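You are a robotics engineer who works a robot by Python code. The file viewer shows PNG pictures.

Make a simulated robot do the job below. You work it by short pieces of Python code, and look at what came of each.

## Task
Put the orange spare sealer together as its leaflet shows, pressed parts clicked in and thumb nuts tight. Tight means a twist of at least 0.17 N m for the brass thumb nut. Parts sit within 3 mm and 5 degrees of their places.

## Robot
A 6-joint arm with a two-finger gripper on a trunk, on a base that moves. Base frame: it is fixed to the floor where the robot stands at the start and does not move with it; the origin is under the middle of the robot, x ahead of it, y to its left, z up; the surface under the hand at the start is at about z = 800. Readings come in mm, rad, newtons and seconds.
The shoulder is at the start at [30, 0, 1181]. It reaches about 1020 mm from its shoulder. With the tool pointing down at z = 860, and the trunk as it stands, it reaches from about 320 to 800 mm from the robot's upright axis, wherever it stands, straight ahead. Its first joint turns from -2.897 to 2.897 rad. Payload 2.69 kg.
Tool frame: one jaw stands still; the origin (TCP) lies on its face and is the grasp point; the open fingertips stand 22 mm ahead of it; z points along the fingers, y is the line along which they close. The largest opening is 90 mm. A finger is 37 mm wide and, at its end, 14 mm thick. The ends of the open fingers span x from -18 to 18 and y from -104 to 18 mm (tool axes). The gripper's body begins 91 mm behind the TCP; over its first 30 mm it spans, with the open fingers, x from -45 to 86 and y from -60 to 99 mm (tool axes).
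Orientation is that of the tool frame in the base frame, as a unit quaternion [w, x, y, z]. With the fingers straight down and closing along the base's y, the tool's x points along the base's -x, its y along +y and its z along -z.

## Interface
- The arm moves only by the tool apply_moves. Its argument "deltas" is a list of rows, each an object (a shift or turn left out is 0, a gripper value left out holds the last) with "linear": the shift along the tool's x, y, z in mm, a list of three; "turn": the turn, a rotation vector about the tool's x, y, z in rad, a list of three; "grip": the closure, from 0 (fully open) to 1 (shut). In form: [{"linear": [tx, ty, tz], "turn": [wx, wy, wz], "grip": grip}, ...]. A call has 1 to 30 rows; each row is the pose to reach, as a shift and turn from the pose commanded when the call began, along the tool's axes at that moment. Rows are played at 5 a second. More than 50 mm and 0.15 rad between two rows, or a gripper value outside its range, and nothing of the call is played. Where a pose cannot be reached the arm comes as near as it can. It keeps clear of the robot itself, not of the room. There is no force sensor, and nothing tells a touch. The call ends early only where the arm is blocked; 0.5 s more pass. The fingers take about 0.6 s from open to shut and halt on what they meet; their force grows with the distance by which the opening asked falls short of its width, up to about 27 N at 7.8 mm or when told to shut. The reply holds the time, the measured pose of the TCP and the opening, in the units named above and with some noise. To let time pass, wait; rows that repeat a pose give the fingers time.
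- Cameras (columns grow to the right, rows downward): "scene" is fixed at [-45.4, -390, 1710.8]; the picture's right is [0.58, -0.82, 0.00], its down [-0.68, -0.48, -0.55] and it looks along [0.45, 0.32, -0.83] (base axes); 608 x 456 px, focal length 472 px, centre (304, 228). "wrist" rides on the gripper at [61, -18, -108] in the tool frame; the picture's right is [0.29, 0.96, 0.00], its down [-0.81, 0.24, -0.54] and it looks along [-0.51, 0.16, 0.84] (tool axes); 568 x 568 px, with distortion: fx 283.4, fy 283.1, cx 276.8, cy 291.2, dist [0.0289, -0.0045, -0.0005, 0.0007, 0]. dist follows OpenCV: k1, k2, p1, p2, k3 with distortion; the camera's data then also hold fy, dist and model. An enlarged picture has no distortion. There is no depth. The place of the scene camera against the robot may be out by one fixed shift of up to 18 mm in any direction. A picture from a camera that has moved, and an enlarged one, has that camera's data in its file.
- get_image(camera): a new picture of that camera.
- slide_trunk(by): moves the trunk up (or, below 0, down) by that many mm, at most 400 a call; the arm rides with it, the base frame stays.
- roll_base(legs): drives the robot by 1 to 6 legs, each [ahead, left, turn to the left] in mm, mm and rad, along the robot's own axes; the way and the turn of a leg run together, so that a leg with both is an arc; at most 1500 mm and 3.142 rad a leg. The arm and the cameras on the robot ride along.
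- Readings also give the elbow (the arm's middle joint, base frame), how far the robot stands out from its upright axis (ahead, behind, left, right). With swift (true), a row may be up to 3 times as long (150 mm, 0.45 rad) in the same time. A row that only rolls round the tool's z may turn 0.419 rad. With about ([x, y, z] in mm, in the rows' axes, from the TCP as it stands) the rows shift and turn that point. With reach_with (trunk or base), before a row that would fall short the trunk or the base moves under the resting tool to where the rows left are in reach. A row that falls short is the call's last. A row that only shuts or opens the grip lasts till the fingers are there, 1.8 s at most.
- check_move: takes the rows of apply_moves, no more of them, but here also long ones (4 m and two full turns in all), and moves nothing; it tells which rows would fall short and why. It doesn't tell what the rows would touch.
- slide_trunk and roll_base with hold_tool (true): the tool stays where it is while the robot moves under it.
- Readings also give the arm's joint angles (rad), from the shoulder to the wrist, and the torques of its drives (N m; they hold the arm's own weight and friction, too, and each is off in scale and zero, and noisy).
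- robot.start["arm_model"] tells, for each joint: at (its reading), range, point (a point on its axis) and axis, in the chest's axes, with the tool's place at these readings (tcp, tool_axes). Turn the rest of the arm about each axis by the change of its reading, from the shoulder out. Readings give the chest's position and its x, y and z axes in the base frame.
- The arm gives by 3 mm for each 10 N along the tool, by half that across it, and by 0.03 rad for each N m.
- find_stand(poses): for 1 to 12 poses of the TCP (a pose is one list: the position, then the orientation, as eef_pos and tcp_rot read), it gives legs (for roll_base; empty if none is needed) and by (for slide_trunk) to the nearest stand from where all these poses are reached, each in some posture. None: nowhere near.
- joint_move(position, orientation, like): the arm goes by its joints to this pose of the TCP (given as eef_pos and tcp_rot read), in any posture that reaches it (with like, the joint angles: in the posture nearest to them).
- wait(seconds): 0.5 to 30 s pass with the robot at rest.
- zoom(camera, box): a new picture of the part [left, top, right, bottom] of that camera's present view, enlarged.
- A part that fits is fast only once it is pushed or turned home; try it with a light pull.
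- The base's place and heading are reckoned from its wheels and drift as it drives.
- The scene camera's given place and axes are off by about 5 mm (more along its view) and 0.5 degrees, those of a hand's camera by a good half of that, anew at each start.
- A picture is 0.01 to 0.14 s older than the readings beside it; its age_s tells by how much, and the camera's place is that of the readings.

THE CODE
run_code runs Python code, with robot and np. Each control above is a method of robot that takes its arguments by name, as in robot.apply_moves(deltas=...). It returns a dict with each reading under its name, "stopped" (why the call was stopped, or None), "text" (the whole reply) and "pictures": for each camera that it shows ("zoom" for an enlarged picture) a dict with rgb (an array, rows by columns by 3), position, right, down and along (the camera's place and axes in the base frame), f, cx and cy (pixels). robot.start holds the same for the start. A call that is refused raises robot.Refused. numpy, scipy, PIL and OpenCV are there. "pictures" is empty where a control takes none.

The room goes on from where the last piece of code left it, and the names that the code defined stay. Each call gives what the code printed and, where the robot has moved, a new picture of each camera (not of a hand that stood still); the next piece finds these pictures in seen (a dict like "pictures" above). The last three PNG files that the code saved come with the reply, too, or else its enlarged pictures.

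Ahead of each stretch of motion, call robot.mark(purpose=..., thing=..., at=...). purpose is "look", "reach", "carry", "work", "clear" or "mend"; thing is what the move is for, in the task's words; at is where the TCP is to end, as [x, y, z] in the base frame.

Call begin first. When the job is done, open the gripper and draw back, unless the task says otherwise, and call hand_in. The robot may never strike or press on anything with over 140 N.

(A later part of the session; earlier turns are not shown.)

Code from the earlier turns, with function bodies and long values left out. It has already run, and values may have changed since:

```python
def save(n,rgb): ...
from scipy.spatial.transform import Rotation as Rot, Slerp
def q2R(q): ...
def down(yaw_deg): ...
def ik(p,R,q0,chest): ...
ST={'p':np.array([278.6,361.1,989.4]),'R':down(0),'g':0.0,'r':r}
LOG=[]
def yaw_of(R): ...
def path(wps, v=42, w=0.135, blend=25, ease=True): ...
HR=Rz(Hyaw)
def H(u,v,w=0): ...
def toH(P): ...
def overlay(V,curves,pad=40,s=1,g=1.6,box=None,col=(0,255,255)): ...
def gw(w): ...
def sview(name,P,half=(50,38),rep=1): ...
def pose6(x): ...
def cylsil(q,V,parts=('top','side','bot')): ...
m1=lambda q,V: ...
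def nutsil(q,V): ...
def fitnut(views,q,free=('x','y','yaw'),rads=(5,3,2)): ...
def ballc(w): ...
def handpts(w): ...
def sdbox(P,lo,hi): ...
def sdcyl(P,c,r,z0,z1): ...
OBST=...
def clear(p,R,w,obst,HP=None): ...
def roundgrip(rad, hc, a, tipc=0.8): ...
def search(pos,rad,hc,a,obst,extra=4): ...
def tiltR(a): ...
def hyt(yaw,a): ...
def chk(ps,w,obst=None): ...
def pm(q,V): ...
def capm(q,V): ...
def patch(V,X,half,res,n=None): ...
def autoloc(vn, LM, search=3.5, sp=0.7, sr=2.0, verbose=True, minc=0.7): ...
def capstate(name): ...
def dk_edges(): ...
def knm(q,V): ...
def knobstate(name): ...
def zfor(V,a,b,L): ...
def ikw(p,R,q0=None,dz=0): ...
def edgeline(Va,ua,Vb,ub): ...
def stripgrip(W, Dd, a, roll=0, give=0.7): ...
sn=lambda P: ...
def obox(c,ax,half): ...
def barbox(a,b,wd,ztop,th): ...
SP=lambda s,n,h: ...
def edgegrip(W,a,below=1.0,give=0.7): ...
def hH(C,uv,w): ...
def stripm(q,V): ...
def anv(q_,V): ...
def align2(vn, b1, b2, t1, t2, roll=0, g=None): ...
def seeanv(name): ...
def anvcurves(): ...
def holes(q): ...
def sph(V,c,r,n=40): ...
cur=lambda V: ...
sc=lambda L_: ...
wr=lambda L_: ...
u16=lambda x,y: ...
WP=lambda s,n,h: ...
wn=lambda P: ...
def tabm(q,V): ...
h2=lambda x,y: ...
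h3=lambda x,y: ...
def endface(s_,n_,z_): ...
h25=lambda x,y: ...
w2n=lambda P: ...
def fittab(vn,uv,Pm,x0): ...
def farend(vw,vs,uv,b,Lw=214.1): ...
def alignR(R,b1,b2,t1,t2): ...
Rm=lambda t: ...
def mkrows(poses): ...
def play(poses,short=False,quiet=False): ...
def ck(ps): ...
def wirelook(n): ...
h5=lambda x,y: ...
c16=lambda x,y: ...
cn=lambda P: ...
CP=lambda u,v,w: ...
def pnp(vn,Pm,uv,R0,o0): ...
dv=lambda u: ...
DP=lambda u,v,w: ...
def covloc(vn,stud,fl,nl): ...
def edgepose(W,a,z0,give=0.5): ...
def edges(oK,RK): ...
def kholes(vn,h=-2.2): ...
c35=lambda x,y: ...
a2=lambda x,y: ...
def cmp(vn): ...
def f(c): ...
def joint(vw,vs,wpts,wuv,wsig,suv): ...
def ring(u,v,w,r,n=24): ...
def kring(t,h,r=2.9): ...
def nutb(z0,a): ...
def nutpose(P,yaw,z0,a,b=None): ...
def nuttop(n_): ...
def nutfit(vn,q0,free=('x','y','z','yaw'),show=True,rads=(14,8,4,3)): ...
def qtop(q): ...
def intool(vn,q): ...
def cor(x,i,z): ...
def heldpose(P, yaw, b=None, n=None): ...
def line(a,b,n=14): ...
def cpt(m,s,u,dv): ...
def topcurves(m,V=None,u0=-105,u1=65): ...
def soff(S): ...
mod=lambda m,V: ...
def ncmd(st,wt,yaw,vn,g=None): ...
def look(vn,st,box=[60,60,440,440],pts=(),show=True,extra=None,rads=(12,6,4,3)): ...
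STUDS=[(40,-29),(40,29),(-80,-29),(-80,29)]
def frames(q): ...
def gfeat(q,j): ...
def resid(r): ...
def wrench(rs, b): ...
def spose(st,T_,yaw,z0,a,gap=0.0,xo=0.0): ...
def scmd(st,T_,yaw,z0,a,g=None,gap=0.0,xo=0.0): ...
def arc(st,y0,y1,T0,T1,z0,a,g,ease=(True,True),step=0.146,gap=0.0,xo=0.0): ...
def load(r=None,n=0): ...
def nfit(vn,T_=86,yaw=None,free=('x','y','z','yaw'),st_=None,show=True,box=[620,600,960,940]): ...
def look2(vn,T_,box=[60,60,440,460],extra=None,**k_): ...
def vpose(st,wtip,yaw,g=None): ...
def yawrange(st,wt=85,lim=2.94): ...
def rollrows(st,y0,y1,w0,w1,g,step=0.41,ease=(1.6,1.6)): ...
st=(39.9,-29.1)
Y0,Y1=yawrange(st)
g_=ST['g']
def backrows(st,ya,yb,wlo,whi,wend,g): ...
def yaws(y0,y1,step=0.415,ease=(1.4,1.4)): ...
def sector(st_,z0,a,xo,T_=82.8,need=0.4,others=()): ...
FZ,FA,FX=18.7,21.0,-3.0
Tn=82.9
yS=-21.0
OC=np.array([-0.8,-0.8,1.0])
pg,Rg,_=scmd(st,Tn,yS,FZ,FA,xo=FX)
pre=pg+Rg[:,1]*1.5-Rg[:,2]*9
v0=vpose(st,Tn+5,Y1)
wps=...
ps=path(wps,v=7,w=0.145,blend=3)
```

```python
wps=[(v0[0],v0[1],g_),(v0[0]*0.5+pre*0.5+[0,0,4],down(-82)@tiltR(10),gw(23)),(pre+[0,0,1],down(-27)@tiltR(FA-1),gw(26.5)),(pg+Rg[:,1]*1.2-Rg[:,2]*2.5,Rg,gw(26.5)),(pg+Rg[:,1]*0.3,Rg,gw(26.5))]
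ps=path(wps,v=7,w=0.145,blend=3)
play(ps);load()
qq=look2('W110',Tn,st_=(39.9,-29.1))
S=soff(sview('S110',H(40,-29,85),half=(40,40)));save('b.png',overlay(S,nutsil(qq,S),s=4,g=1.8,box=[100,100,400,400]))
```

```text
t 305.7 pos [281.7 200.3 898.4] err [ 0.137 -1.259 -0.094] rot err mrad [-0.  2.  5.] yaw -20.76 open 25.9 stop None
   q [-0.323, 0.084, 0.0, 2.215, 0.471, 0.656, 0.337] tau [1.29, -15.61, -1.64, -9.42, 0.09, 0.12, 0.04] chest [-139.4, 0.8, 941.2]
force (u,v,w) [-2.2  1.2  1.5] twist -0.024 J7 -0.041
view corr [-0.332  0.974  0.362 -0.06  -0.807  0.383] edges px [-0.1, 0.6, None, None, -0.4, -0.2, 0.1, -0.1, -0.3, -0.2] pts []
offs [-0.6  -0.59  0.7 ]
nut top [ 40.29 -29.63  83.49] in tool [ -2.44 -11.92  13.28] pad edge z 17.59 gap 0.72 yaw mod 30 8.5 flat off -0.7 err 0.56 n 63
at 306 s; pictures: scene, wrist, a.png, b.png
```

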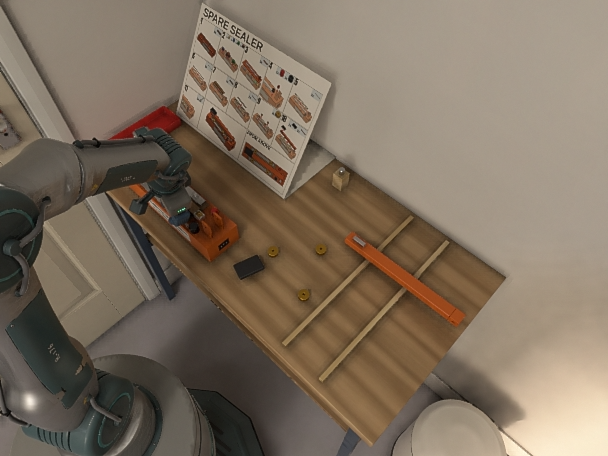

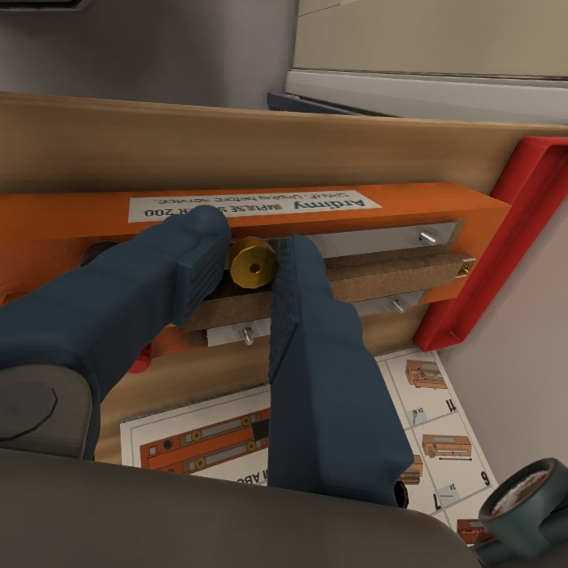

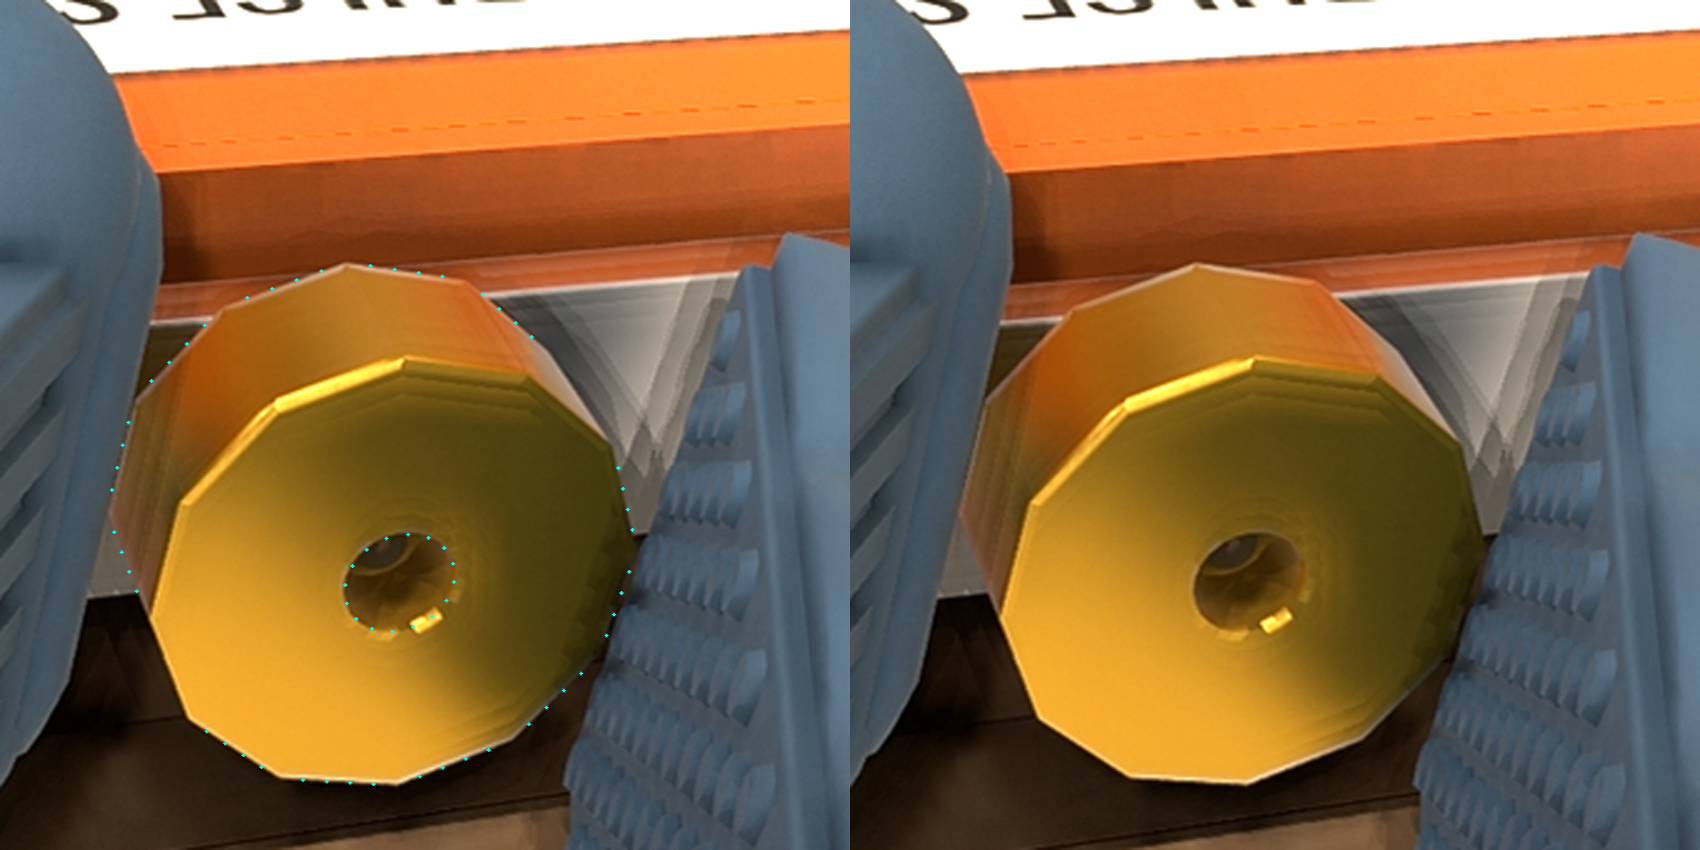

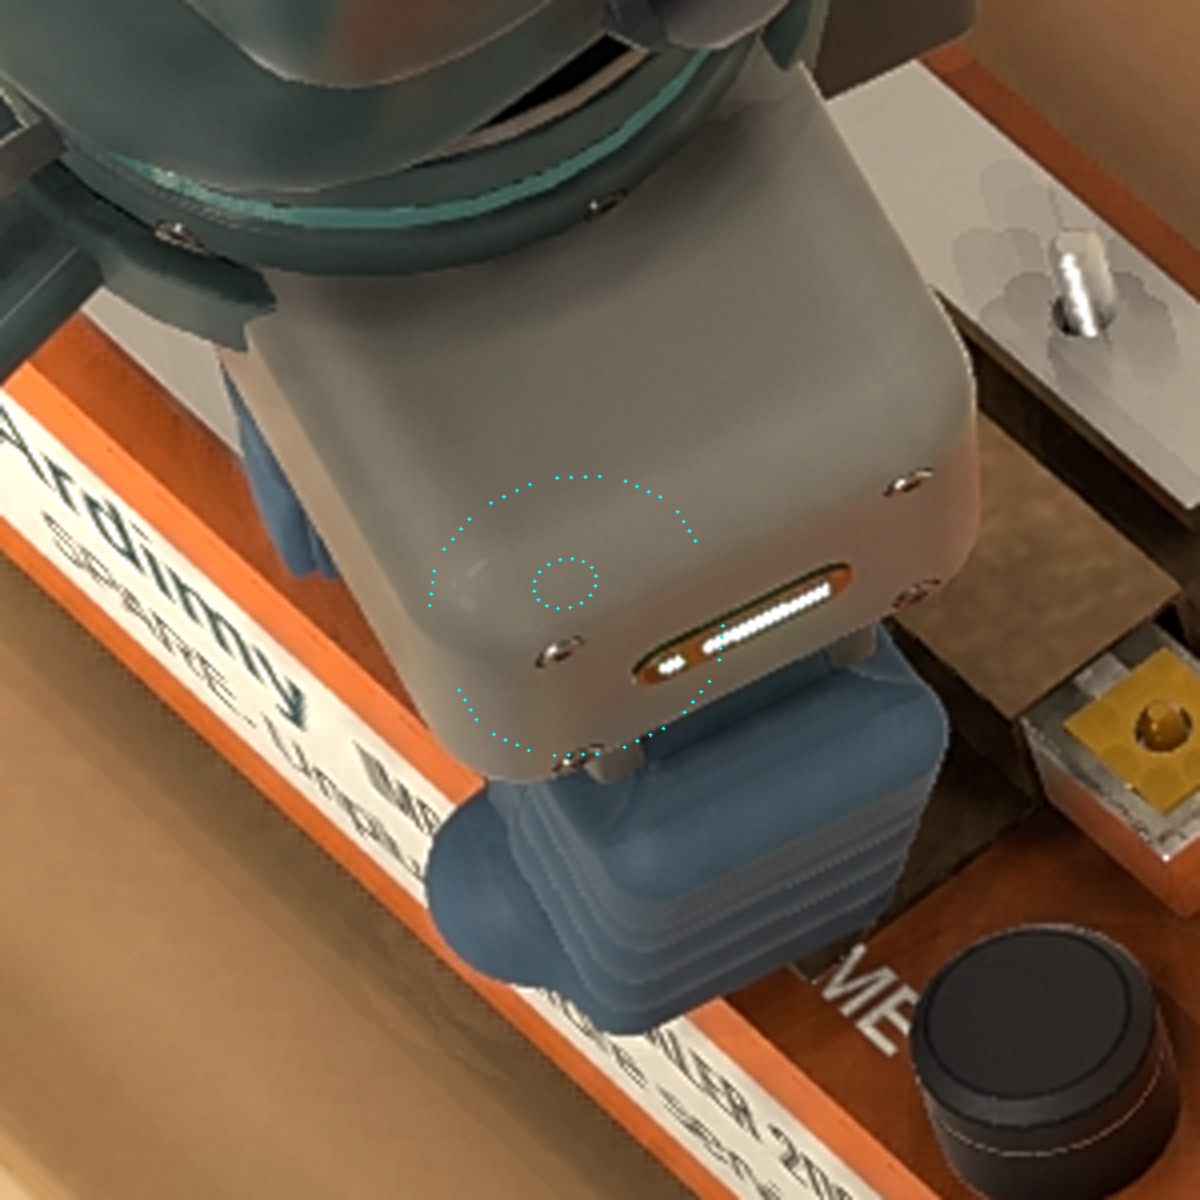

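```python
Tn=83.3;FZ=18.0;FX=-2.5
OC=np.array([-0.7,-0.6,0.8])
c=scmd(st,Tn,yS,FZ,FA,ST['g'],xo=FX);print(ST['R'].T@(c[0]-ST['p']))
c=(ST['p']+ST['R']@[0,-0.6,-0.2],c[1],c[2])
play([c,(c[0],c[1],gw(14.5))]);load(n=1)
gF=gw(14.5);yc=yS
def twist(dy,n=1):
    global yc
    ps=[scmd(st,Tn,y_,FZ,FA,gF,xo=FX) for y_ in np.linspace(yc,yc-dy,int(np.ceil(dy/8.0))+1)[1:]];yc-=dy
    r=play(ps,quiet=True);e=1000*Rot.from_matrix(q2R(r['tcp_rot'])@ST['R'].T).as_rotvec()[2]
    print('yaw %.0f open %.1f lag %.0f mrad'%(yc,r['opening'],e),end=' ');return load(n=n)
F_,M_=twist(16)
```

```text
[-0.478 -0.293  0.06 ]
t 306.5 pos [280.6 200.3 897.4] err [-0.737 -0.669 -1.066] rot err mrad [ 1. -1.  4.] yaw -20.74 open 22.7 stop None
   q [-0.321, 0.082, 0.0, 2.218, 0.476, 0.654, 0.332] tau [1.23, -15.31, -1.36, -9.13, 0.12, 0.24, 0.09] chest [-139.3, 0.8, 941.2]
force (u,v,w) [-2.2  1.7  1.4] twist 0.017 J7 0.019
yaw -37 open 22.7 lag 8 mrad force (u,v,w) [-1.9  1.1  2.3] twist 0.034 J7 0.019
at 308 s; pictures: scene, wrist
```

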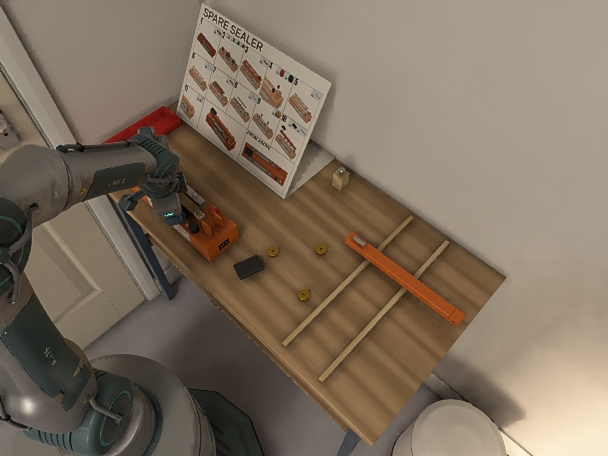

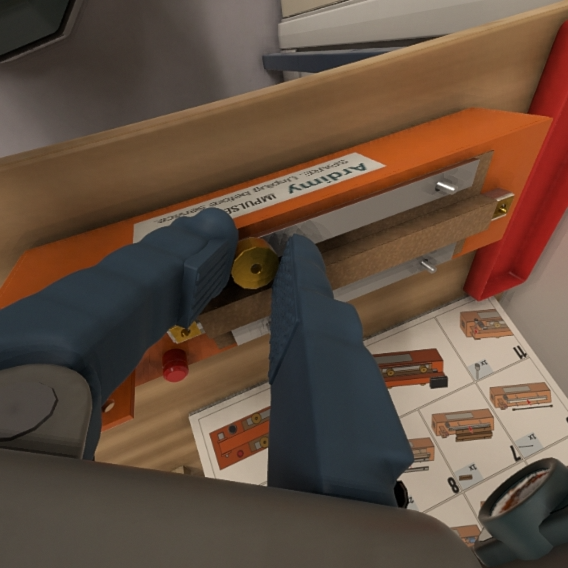

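```python
while yc>-117:
    F_,M_=twist(min(27,yc+118),n=0)
    if M_>0.1: break
qq=look2('W111',Tn,st_=(39.9,-29.1))
```

```text
yaw -64 open 22.7 lag 2 mrad force (u,v,w) [-0.6 -0.8  3.4] twist 0.001 J7 -0.012
yaw -91 open 22.7 lag 4 mrad force (u,v,w) [-1.2  1.   1.6] twist -0.004 J7 -0.032
yaw -118 open 22.7 lag 2 mrad force (u,v,w) [-3.5 -1.2 -2.2] twist 0.033 J7 0.018
view corr [-0.204 -0.229  0.055  0.175  1.136  0.81 ] edges px [-0.2, 0.7, None, 0.4, -0.6, 0.5, None, -0.4, -0.3, -0.5] pts []
offs [-0.97 -0.61  1.34]
nut top [ 39.89 -29.33  82.86] in tool [ -2.48 -11.45  14.69] pad edge z 18.92 gap 0.22 yaw mod 30 1.6 flat off -0.5 err 0.63 n 50
at 312 s; pictures: scene, wrist, a.png
```

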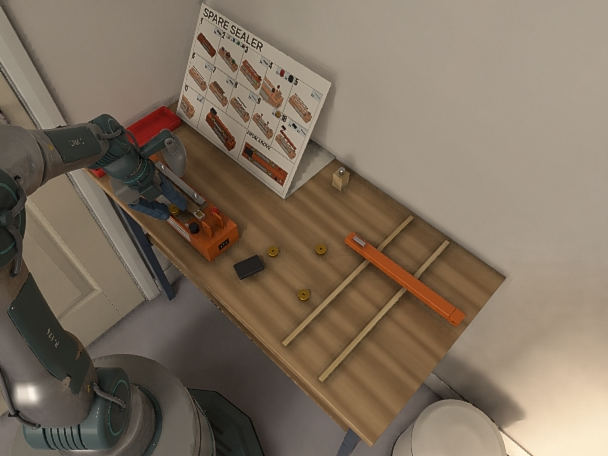

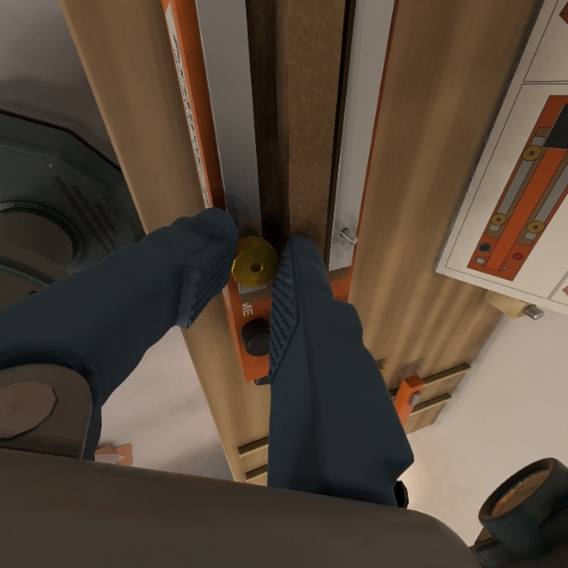

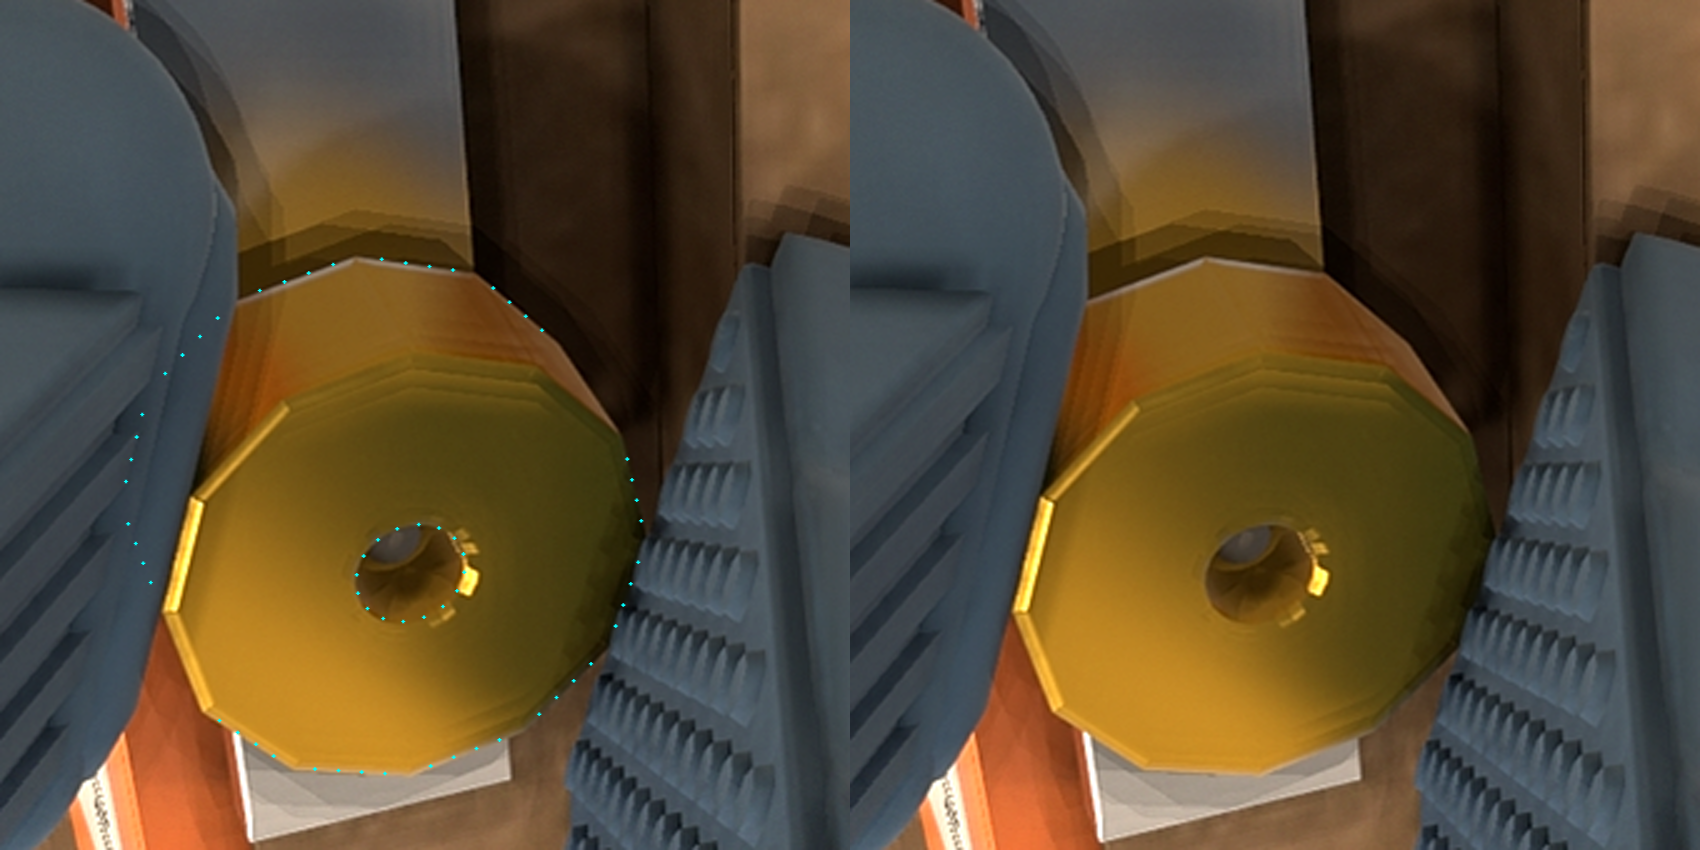

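```python
def regrip(y1,gap=1.5,dz=0.8):
    global yc
    gO=gw(27);ps=[(ST['p'],ST['R'],gO)]
    ys=yaws(yc,y1,step=0.146,ease=(1.4,1.4))
    for i,y_ in enumerate(ys):
        f=min(1,(i+1)/1.0,(len(ys)-1-i)/2.0)
        ps.append(scmd(st,Tn+dz*f,y_,FZ,FA,gO,gap=0.15+gap*f,xo=FX))
    yc=y1;ps.append((ps[-1][0],ps[-1][1],gF));play(ps)
Tn=82.9;FZ=18.3
regrip(-28.4);load()
F_,M_=twist(20,n=0)
while yc>-117 and M_<0.1:
    F_,M_=twist(min(24,yc+118),n=0)
qq=look2('W112',Tn,st_=(39.9,-29.1))
```

```text
t 315.9 pos [282.  200.  898.5] err [-0.721 -1.175  0.233] rot err mrad [ 3. -6.  2.] yaw -28.23 open 22.7 stop None
   q [-0.34, 0.065, 0.0, 2.239, 0.442, 0.6, 0.494] tau [0.81, -15.42, -1.71, -9.72, 0.19, 0.08, 0.09] chest [-139.4, 0.7, 941.2]
force (u,v,w) [-1.4  1.6  0.9] twist 0.023 J7 0.009
yaw -48 open 22.7 lag 2 mrad force (u,v,w) [-1.5  1.4  0.9] twist -0.017 J7 -0.022
yaw -72 open 21.3 lag -1 mrad force (u,v,w) [ 0.2 -1.3  2. ] twist -0.123 J7 -0.122
yaw -96 open 20.4 lag 6 mrad force (u,v,w) [ 0.8 -3.   3.2] twist 0.207 J7 0.188
view corr [-0.48   0.285  0.382 -0.48   1.696  1.508] edges px [-0.1, 1.2, None, 0.1, -0.5, 0.5, None, -1.1, -1.3, 0.2] pts []
offs [-2.07 -1.13  2.3 ]
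nut top [ 39.84 -29.48  83.22] in tool [ -1.65 -10.77  15.43] pad edge z 19.73 gap -0.44 yaw mod 30 18.8 flat off -5.2 err 0.52 n 55
at 319 s; pictures: scene, wrist, a.png
```

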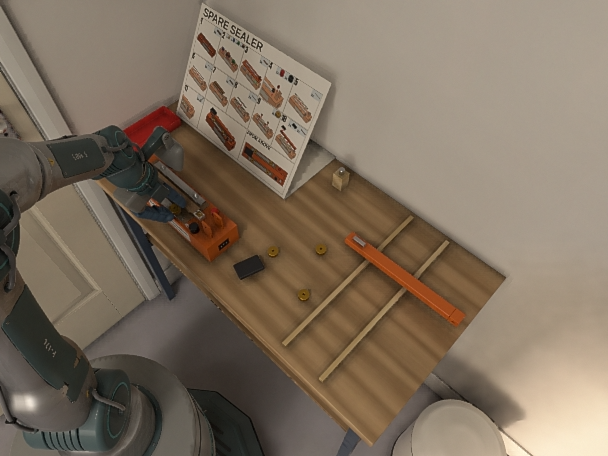

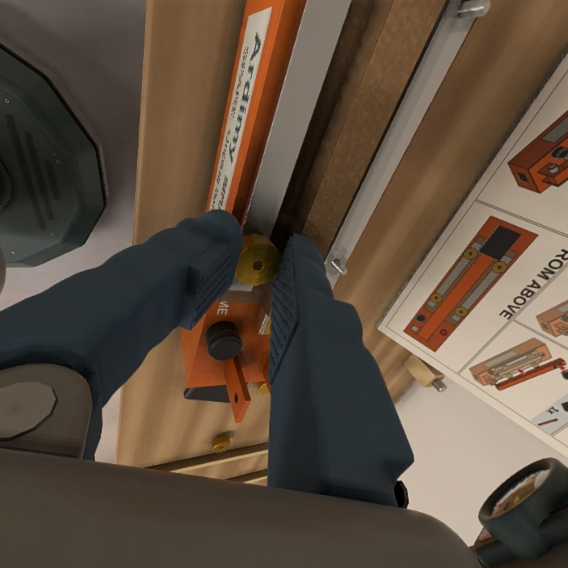

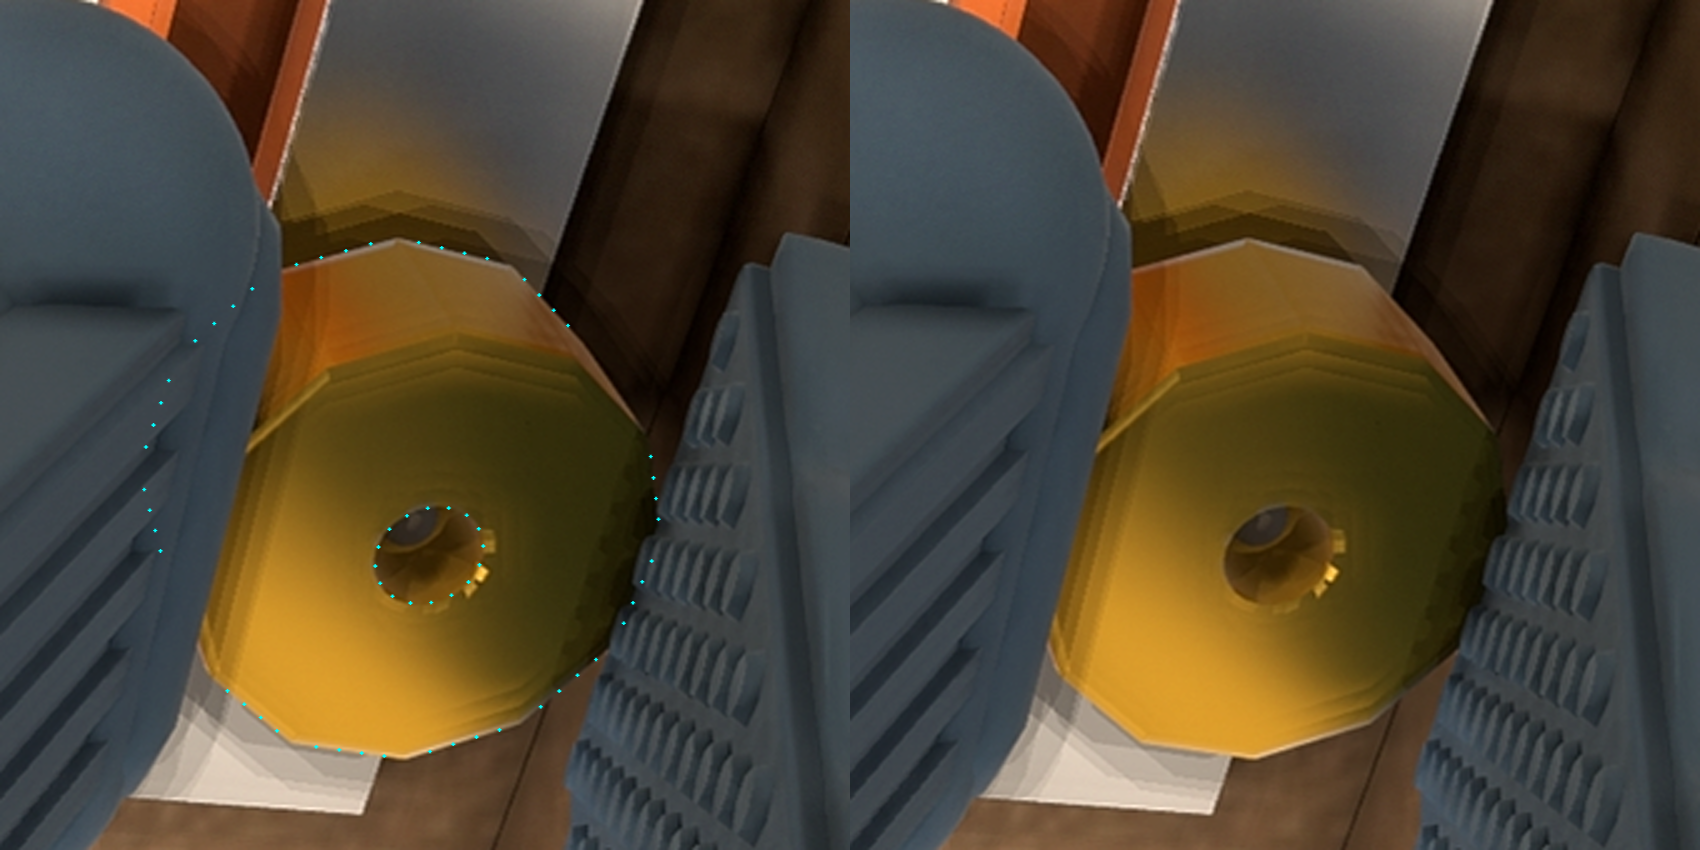

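```python
rs=[robot.wait(seconds=0.5) for i in range(5)]
print([round(resid(r)[5],2) for r in rs],[r['opening'] for r in rs]);print([np.round(a,3) for a in wrench(rs,nutb(19,21))])
print([round(1000*Rot.from_matrix(q2R(r['tcp_rot'])@ST['R'].T).as_rotvec()[2]) for r in rs])
for p_,R_,g,d in LOG[-9:]:
    q_,e=ik(p_,R_,d['joint angles'],np.array(d['chest position']));print(round(yaw_of(R_),1),d['opening'],'J7 err mrad %.0f'%(1000*(d['joint angles'][6]-q_[6])),resid(d).round(2))
```

```text
[np.float64(0.13), np.float64(0.13), np.float64(0.08), np.float64(0.11), np.float64(0.04)] [20.4, 20.4, 20.4, 20.4, 20.4]
[array([ 0.698, -3.463,  3.425]), np.float64(0.103), array([ 0.519,  1.731, -0.265, -0.209, -0.341,  0.096])]
[5, 5, 5, 5, 5]
-21.0 22.7 J7 err mrad -10 [ 0.57  0.27  2.1  -0.24  0.46  0.01]
-37.0 22.7 J7 err mrad -16 [ 0.49  0.41  2.19 -0.26  0.38  0.02]
-64.0 22.7 J7 err mrad -2 [ 0.51  1.3   1.23 -0.05  0.19 -0.01]
-91.0 22.7 J7 err mrad 3 [ 0.31  1.25  1.07  0.14  0.52 -0.03]
-118.0 22.7 J7 err mrad -13 [ 1.89 -1.97  0.24 -0.46  0.52  0.02]
-28.4 22.7 J7 err mrad -14 [ 0.15 -0.34  1.6  -0.13  0.37  0.01]
-48.4 22.7 J7 err mrad -11 [ 0.5   0.49  1.27  0.03  0.51 -0.02]
-72.4 21.3 J7 err mrad -7 [ 0.33  0.72  0.22 -0.04 -0.14 -0.12]
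-96.4 20.4 J7 err mrad -12 [ 0.18  2.18 -0.33 -0.2  -0.21  0.19]
at 322 s; pictures: scene, wrist
```

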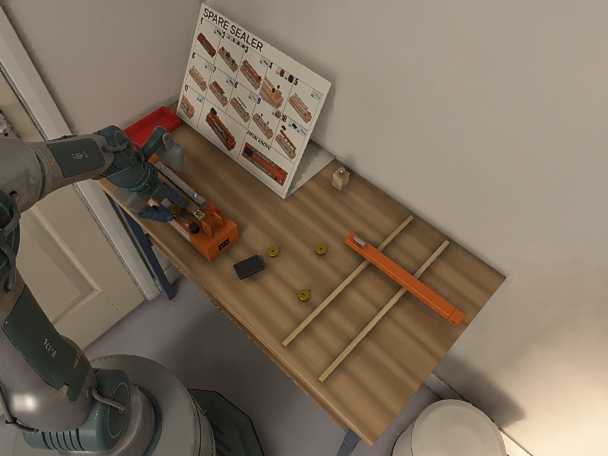

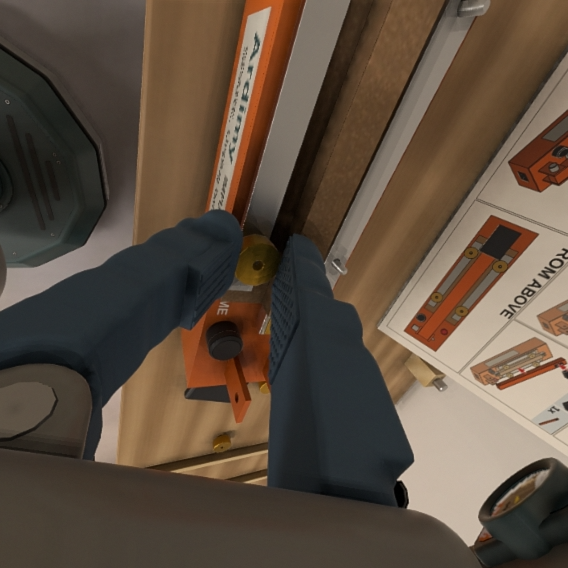

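```python
def twist2(dy,rows=3,dT=0.0):
    global yc,Tn
    fs=np.sin(np.linspace(0,np.pi/2,rows+1)[1:])
    ps=[scmd(st,Tn+dT*f,yc-dy*f,FZ,FA,gF,xo=FX) for f in fs];yc-=dy;Tn+=dT
    r=play(ps,quiet=True);e=1000*Rot.from_matrix(q2R(r['tcp_rot'])@ST['R'].T).as_rotvec()[2]
    print('yaw %.1f open %.1f lag %.0f mrad'%(yc,r['opening'],e),end=' ');return load()
F_,M_=twist2(8.5,3,-1.2)
qq=look2('W113',83,st_=(39.9,-29.1))
```

```text
yaw -104.9 open 20.4 lag 14 mrad force (u,v,w) [ 0.7 -3.2  6.3] twist 0.227 J7 0.208
view corr [-0.432  0.049 -0.179  0.089  0.712  0.227] edges px [-0.3, 0.9, None, 0.1, -0.7, 0.3, None, -0.6, -1.1, 0.0] pts []
offs [-2.21 -0.87  3.77]
nut top [ 39.73 -29.53  83.22] in tool [ -1.67 -10.83  15.71] pad edge z 19.98 gap -0.38 yaw mod 30 11.7 flat off -4.2 err 0.61 n 53
at 322 s; pictures: scene, wrist, a.png
```

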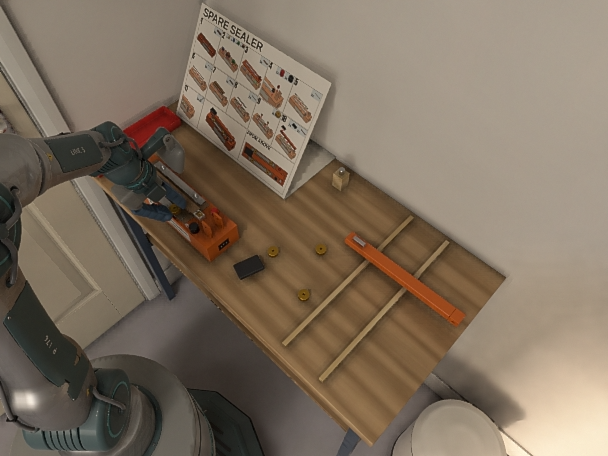

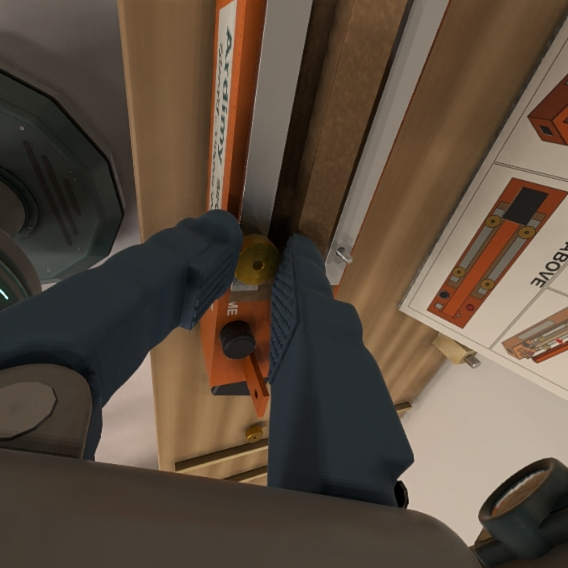

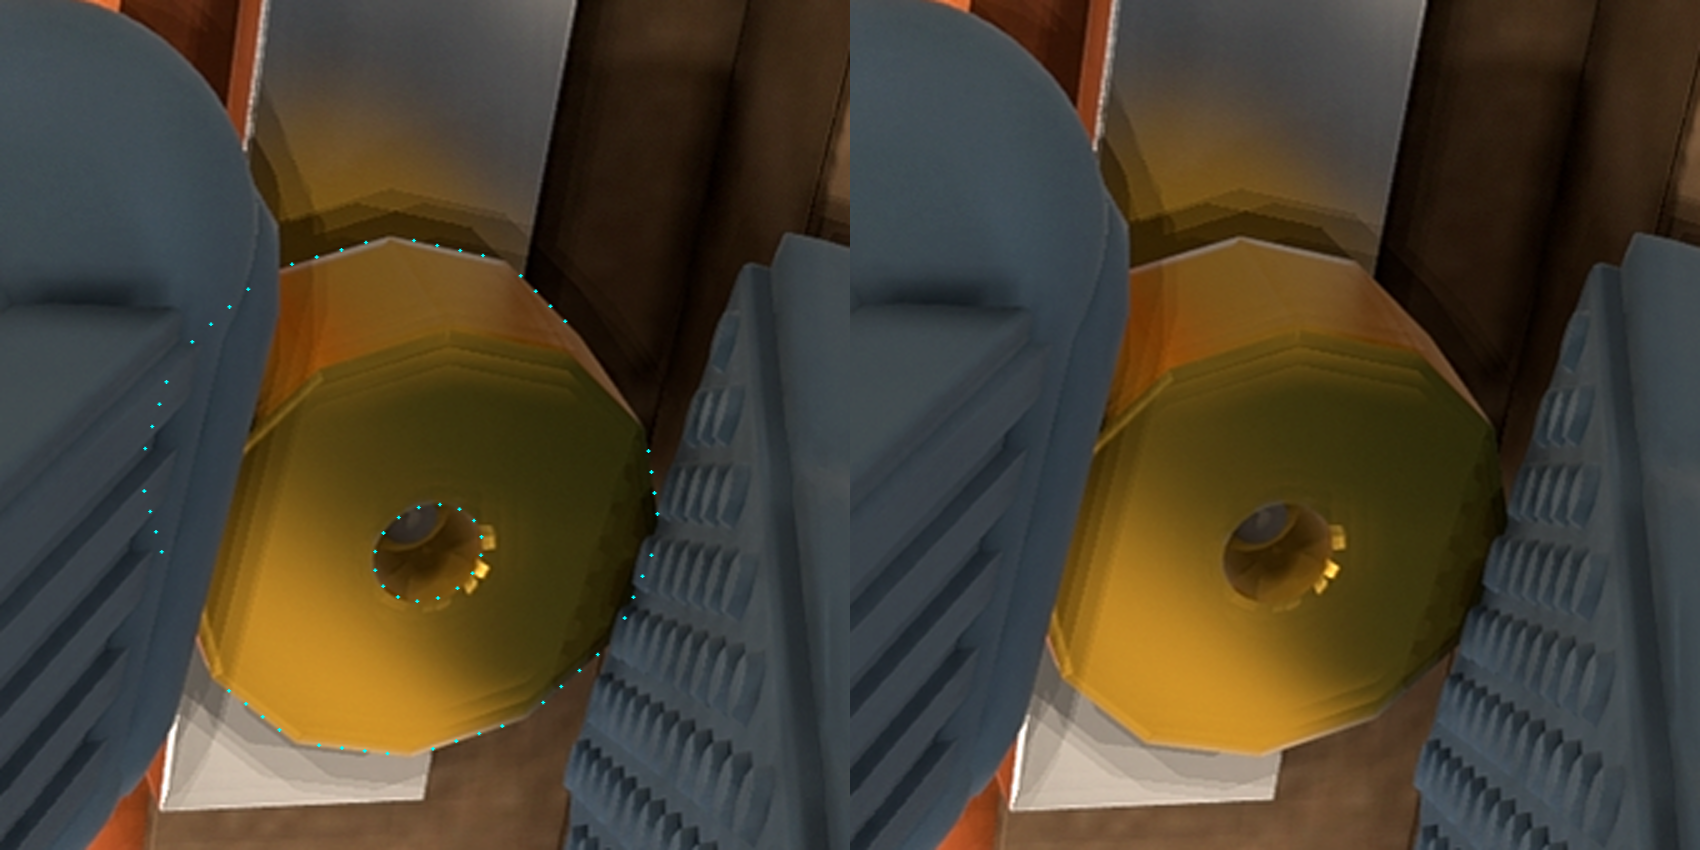

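```python
F_,M_=twist2(8,3,0)
rs=[ST['r']]+[robot.wait(seconds=0.5) for i in range(2)];print([round(resid(r)[5],2) for r in rs])
qq=look2('W114',83,st_=(39.9,-29.1))
```

```text
yaw -112.9 open 21.0 lag 8 mrad force (u,v,w) [ 1.4 -2.7  9.6] twist 0.257 J7 0.268
[np.float64(0.27), np.float64(0.15), np.float64(0.19)]
view corr [-0.726  0.185  0.293  1.54   0.151 -1.456] edges px [-0.1, 0.7, None, 0.4, -0.6, 0.4, None, -0.5, 0.4, -0.3] pts []
offs [-1.9  -0.48  3.7 ]
nut top [ 39.81 -29.36  82.96] in tool [ -2.05 -10.99  15.85] pad edge z 20.15 gap -0.21 yaw mod 30 6.6 flat off -0.7 err 0.77 n 53
at 324 s; pictures: scene, wrist, a.png
```

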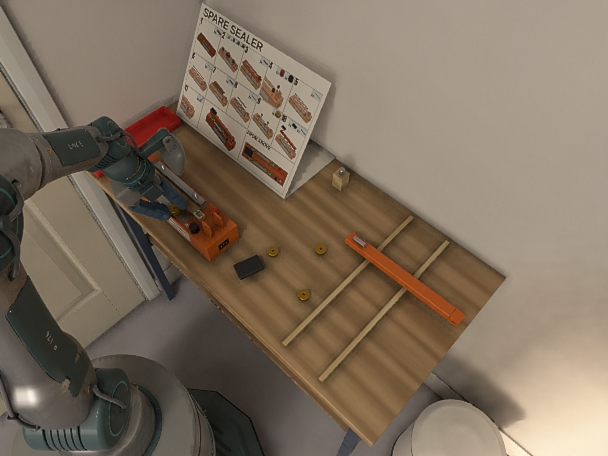

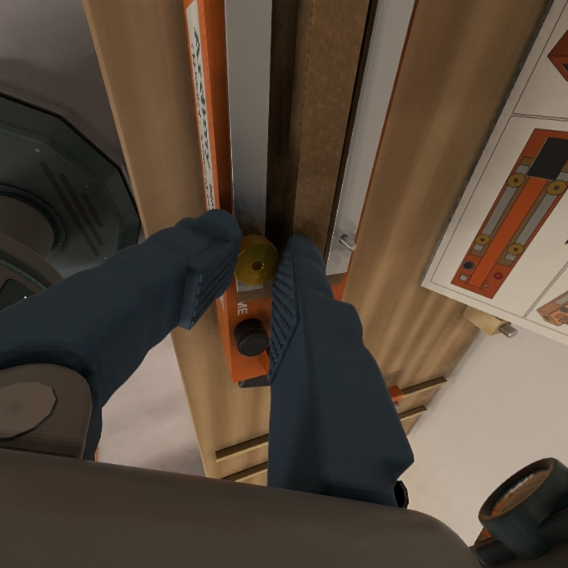

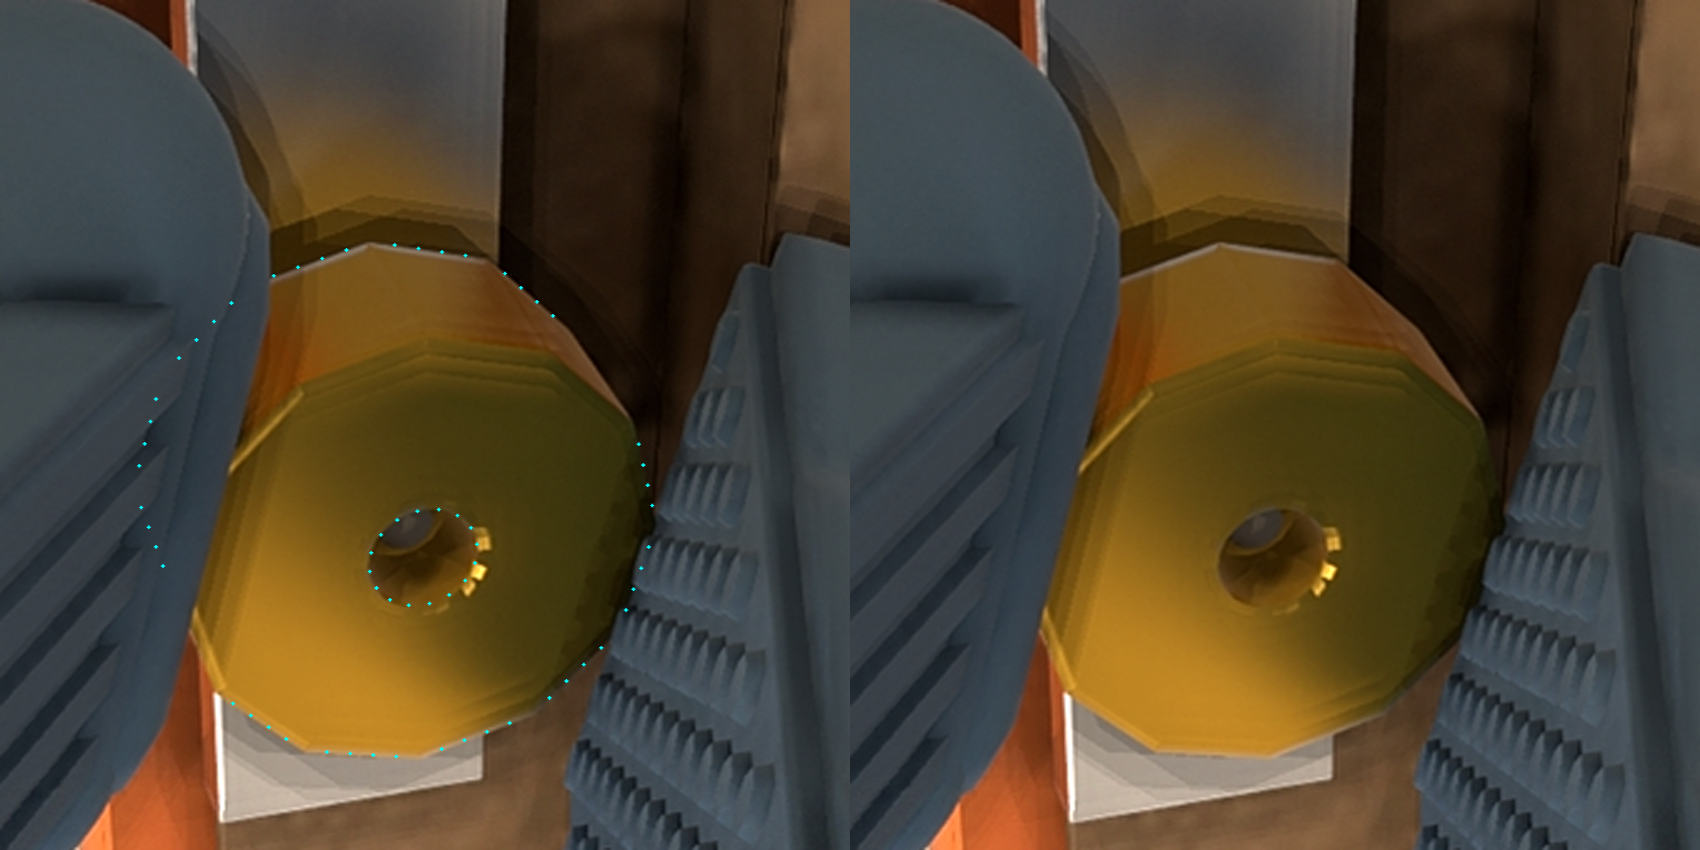

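```python
print(ST['r']['joint angles'])
F_,M_=twist2(6.5,3,0)
rs=[ST['r']]+[robot.wait(seconds=0.5) for i in range(2)];print([round(resid(r)[5],2) for r in rs],ST['r']['joint angles'])
qq=look2('W115',83,st_=(39.9,-29.1))
```

```text
[-0.62, 0.106, 0.0, 2.182, -0.487, 0.714, 2.932]
yaw -119.4 open 21.1 lag 34 mrad force (u,v,w) [-1.  -5.1  6.4] twist 0.139 J7 0.108
[np.float64(0.11), np.float64(0.18), np.float64(0.05)] [-0.62, 0.12, 0.0, 2.161, -0.471, 0.749, 3.004]
view corr [-0.31  -0.521  0.455  0.684  0.507 -0.183] edges px [-0.1, 0.7, None, 0.3, -0.5, 0.5, None, -0.2, 0.3, -0.4] pts []
offs [-1.55 -0.85  3.83]
nut top [ 39.91 -29.27  82.85] in tool [ -1.81 -11.31  16.03] pad edge z 20.20 gap 0.06 yaw mod 30 6.1 flat off 3.8 err 0.73 n 58
at 326 s; pictures: scene, wrist, a.png
```

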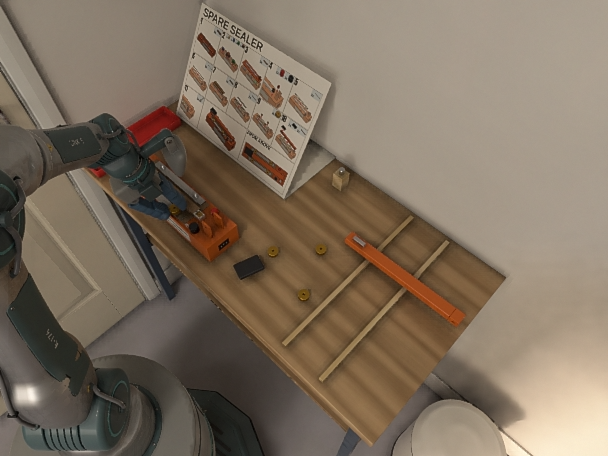

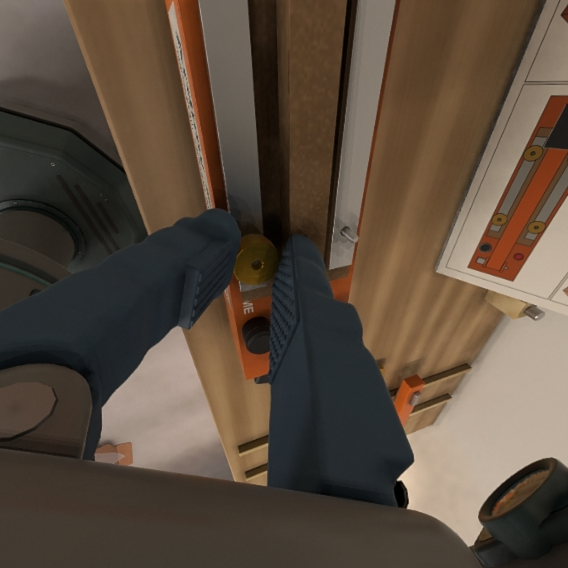

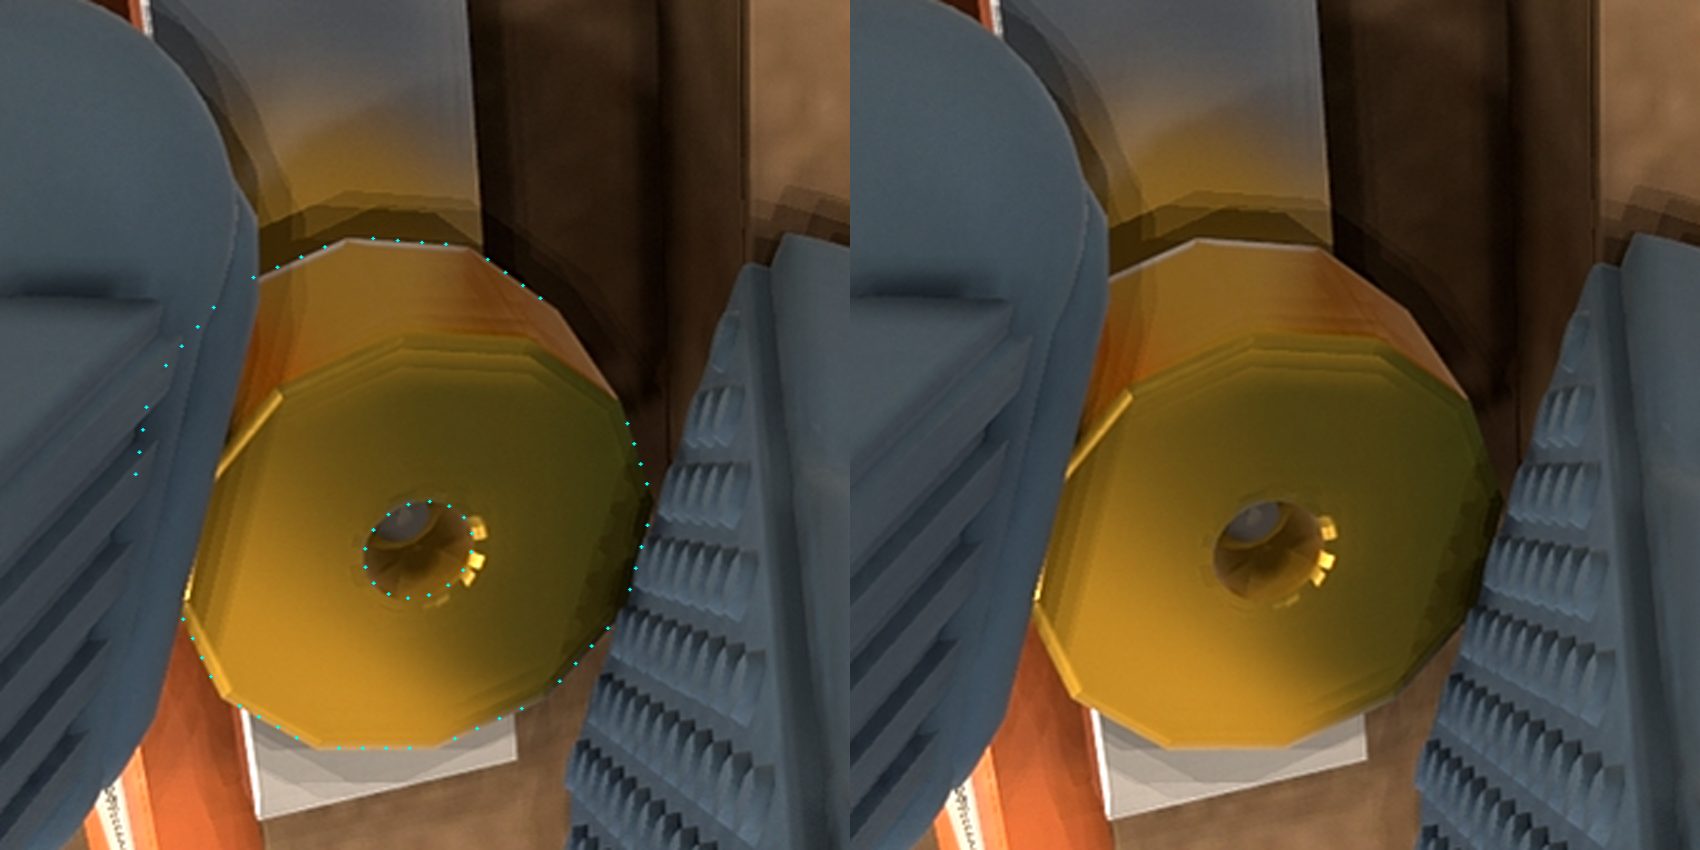

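```python
Tn=83.0;FZ=17.5;FA=20.0;FX=-2.0;OC=np.array([-0.9,-0.7,1.0])
for y_ in (-84,-90,-100,-108): p_,R_=spose(st,Tn,y_,FZ,FA,xo=FX);print(y_,clear(toH(p_),HR.T@R_,23,{k_:OBST[k_] for k_ in ['hat','clN']}))
gO=gw(27);gF=gw(14.5)
ps=[(ST['p']+[0,0,1.2],ST['R'],ST['g']),(ST['p']+[0,0,1.2],ST['R'],gO)]
ys=yaws(yc,-84.0,step=0.146)
for i,y_ in enumerate(ys):
    f=min(1,(len(ys)-1-i)/2.0);ps.append(scmd(st,Tn+1.0*f,y_,FZ,FA,gO,gap=0.1+1.3*f,xo=FX))
yc=-84.0;ps.append((ps[-1][0],ps[-1][1],gF));play(ps);load()
qq=look2('W116',83,st_=(39.9,-29.1))
```

```text
-84 (0.42031932852239606, 'hat')
-90 (0.8026970613183212, 'hat')
-100 (1.2447380355981543, 'hat')
-108 (0.42031932852239606, 'hat')
t 328.8 pos [288.  196.2 899. ] err [-0.331 -1.603  1.492] rot err mrad [-0. 10. 23.] yaw -82.69 open 22.4 stop None
   q [-0.524, 0.054, 0.0, 2.243, -0.248, 0.539, 2.162] tau [0.4, -14.97, -1.73, -12.71, -0.27, -0.96, 0.12] chest [-138.9, -0.1, 941.5]
force (u,v,w) [ 1.2 -1.7 -0.4] twist 0.028 J7 0.038
view corr [-0.307  0.015  0.438  0.669  0.741 -0.058] edges px [-0.1, 1.2, None, 0.1, -0.5, 0.3, None, None, -1.3, 0.4] pts []
offs [-1.03 -2.08  1.85]
nut top [ 39.83 -29.58  83.32] in tool [ -0.37 -11.57  13.96] pad edge z 17.93 gap 0.25 yaw mod 30 6.5 flat off -0.7 err 0.64 n 59
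at 329 s; pictures: scene, wrist, a.png
```

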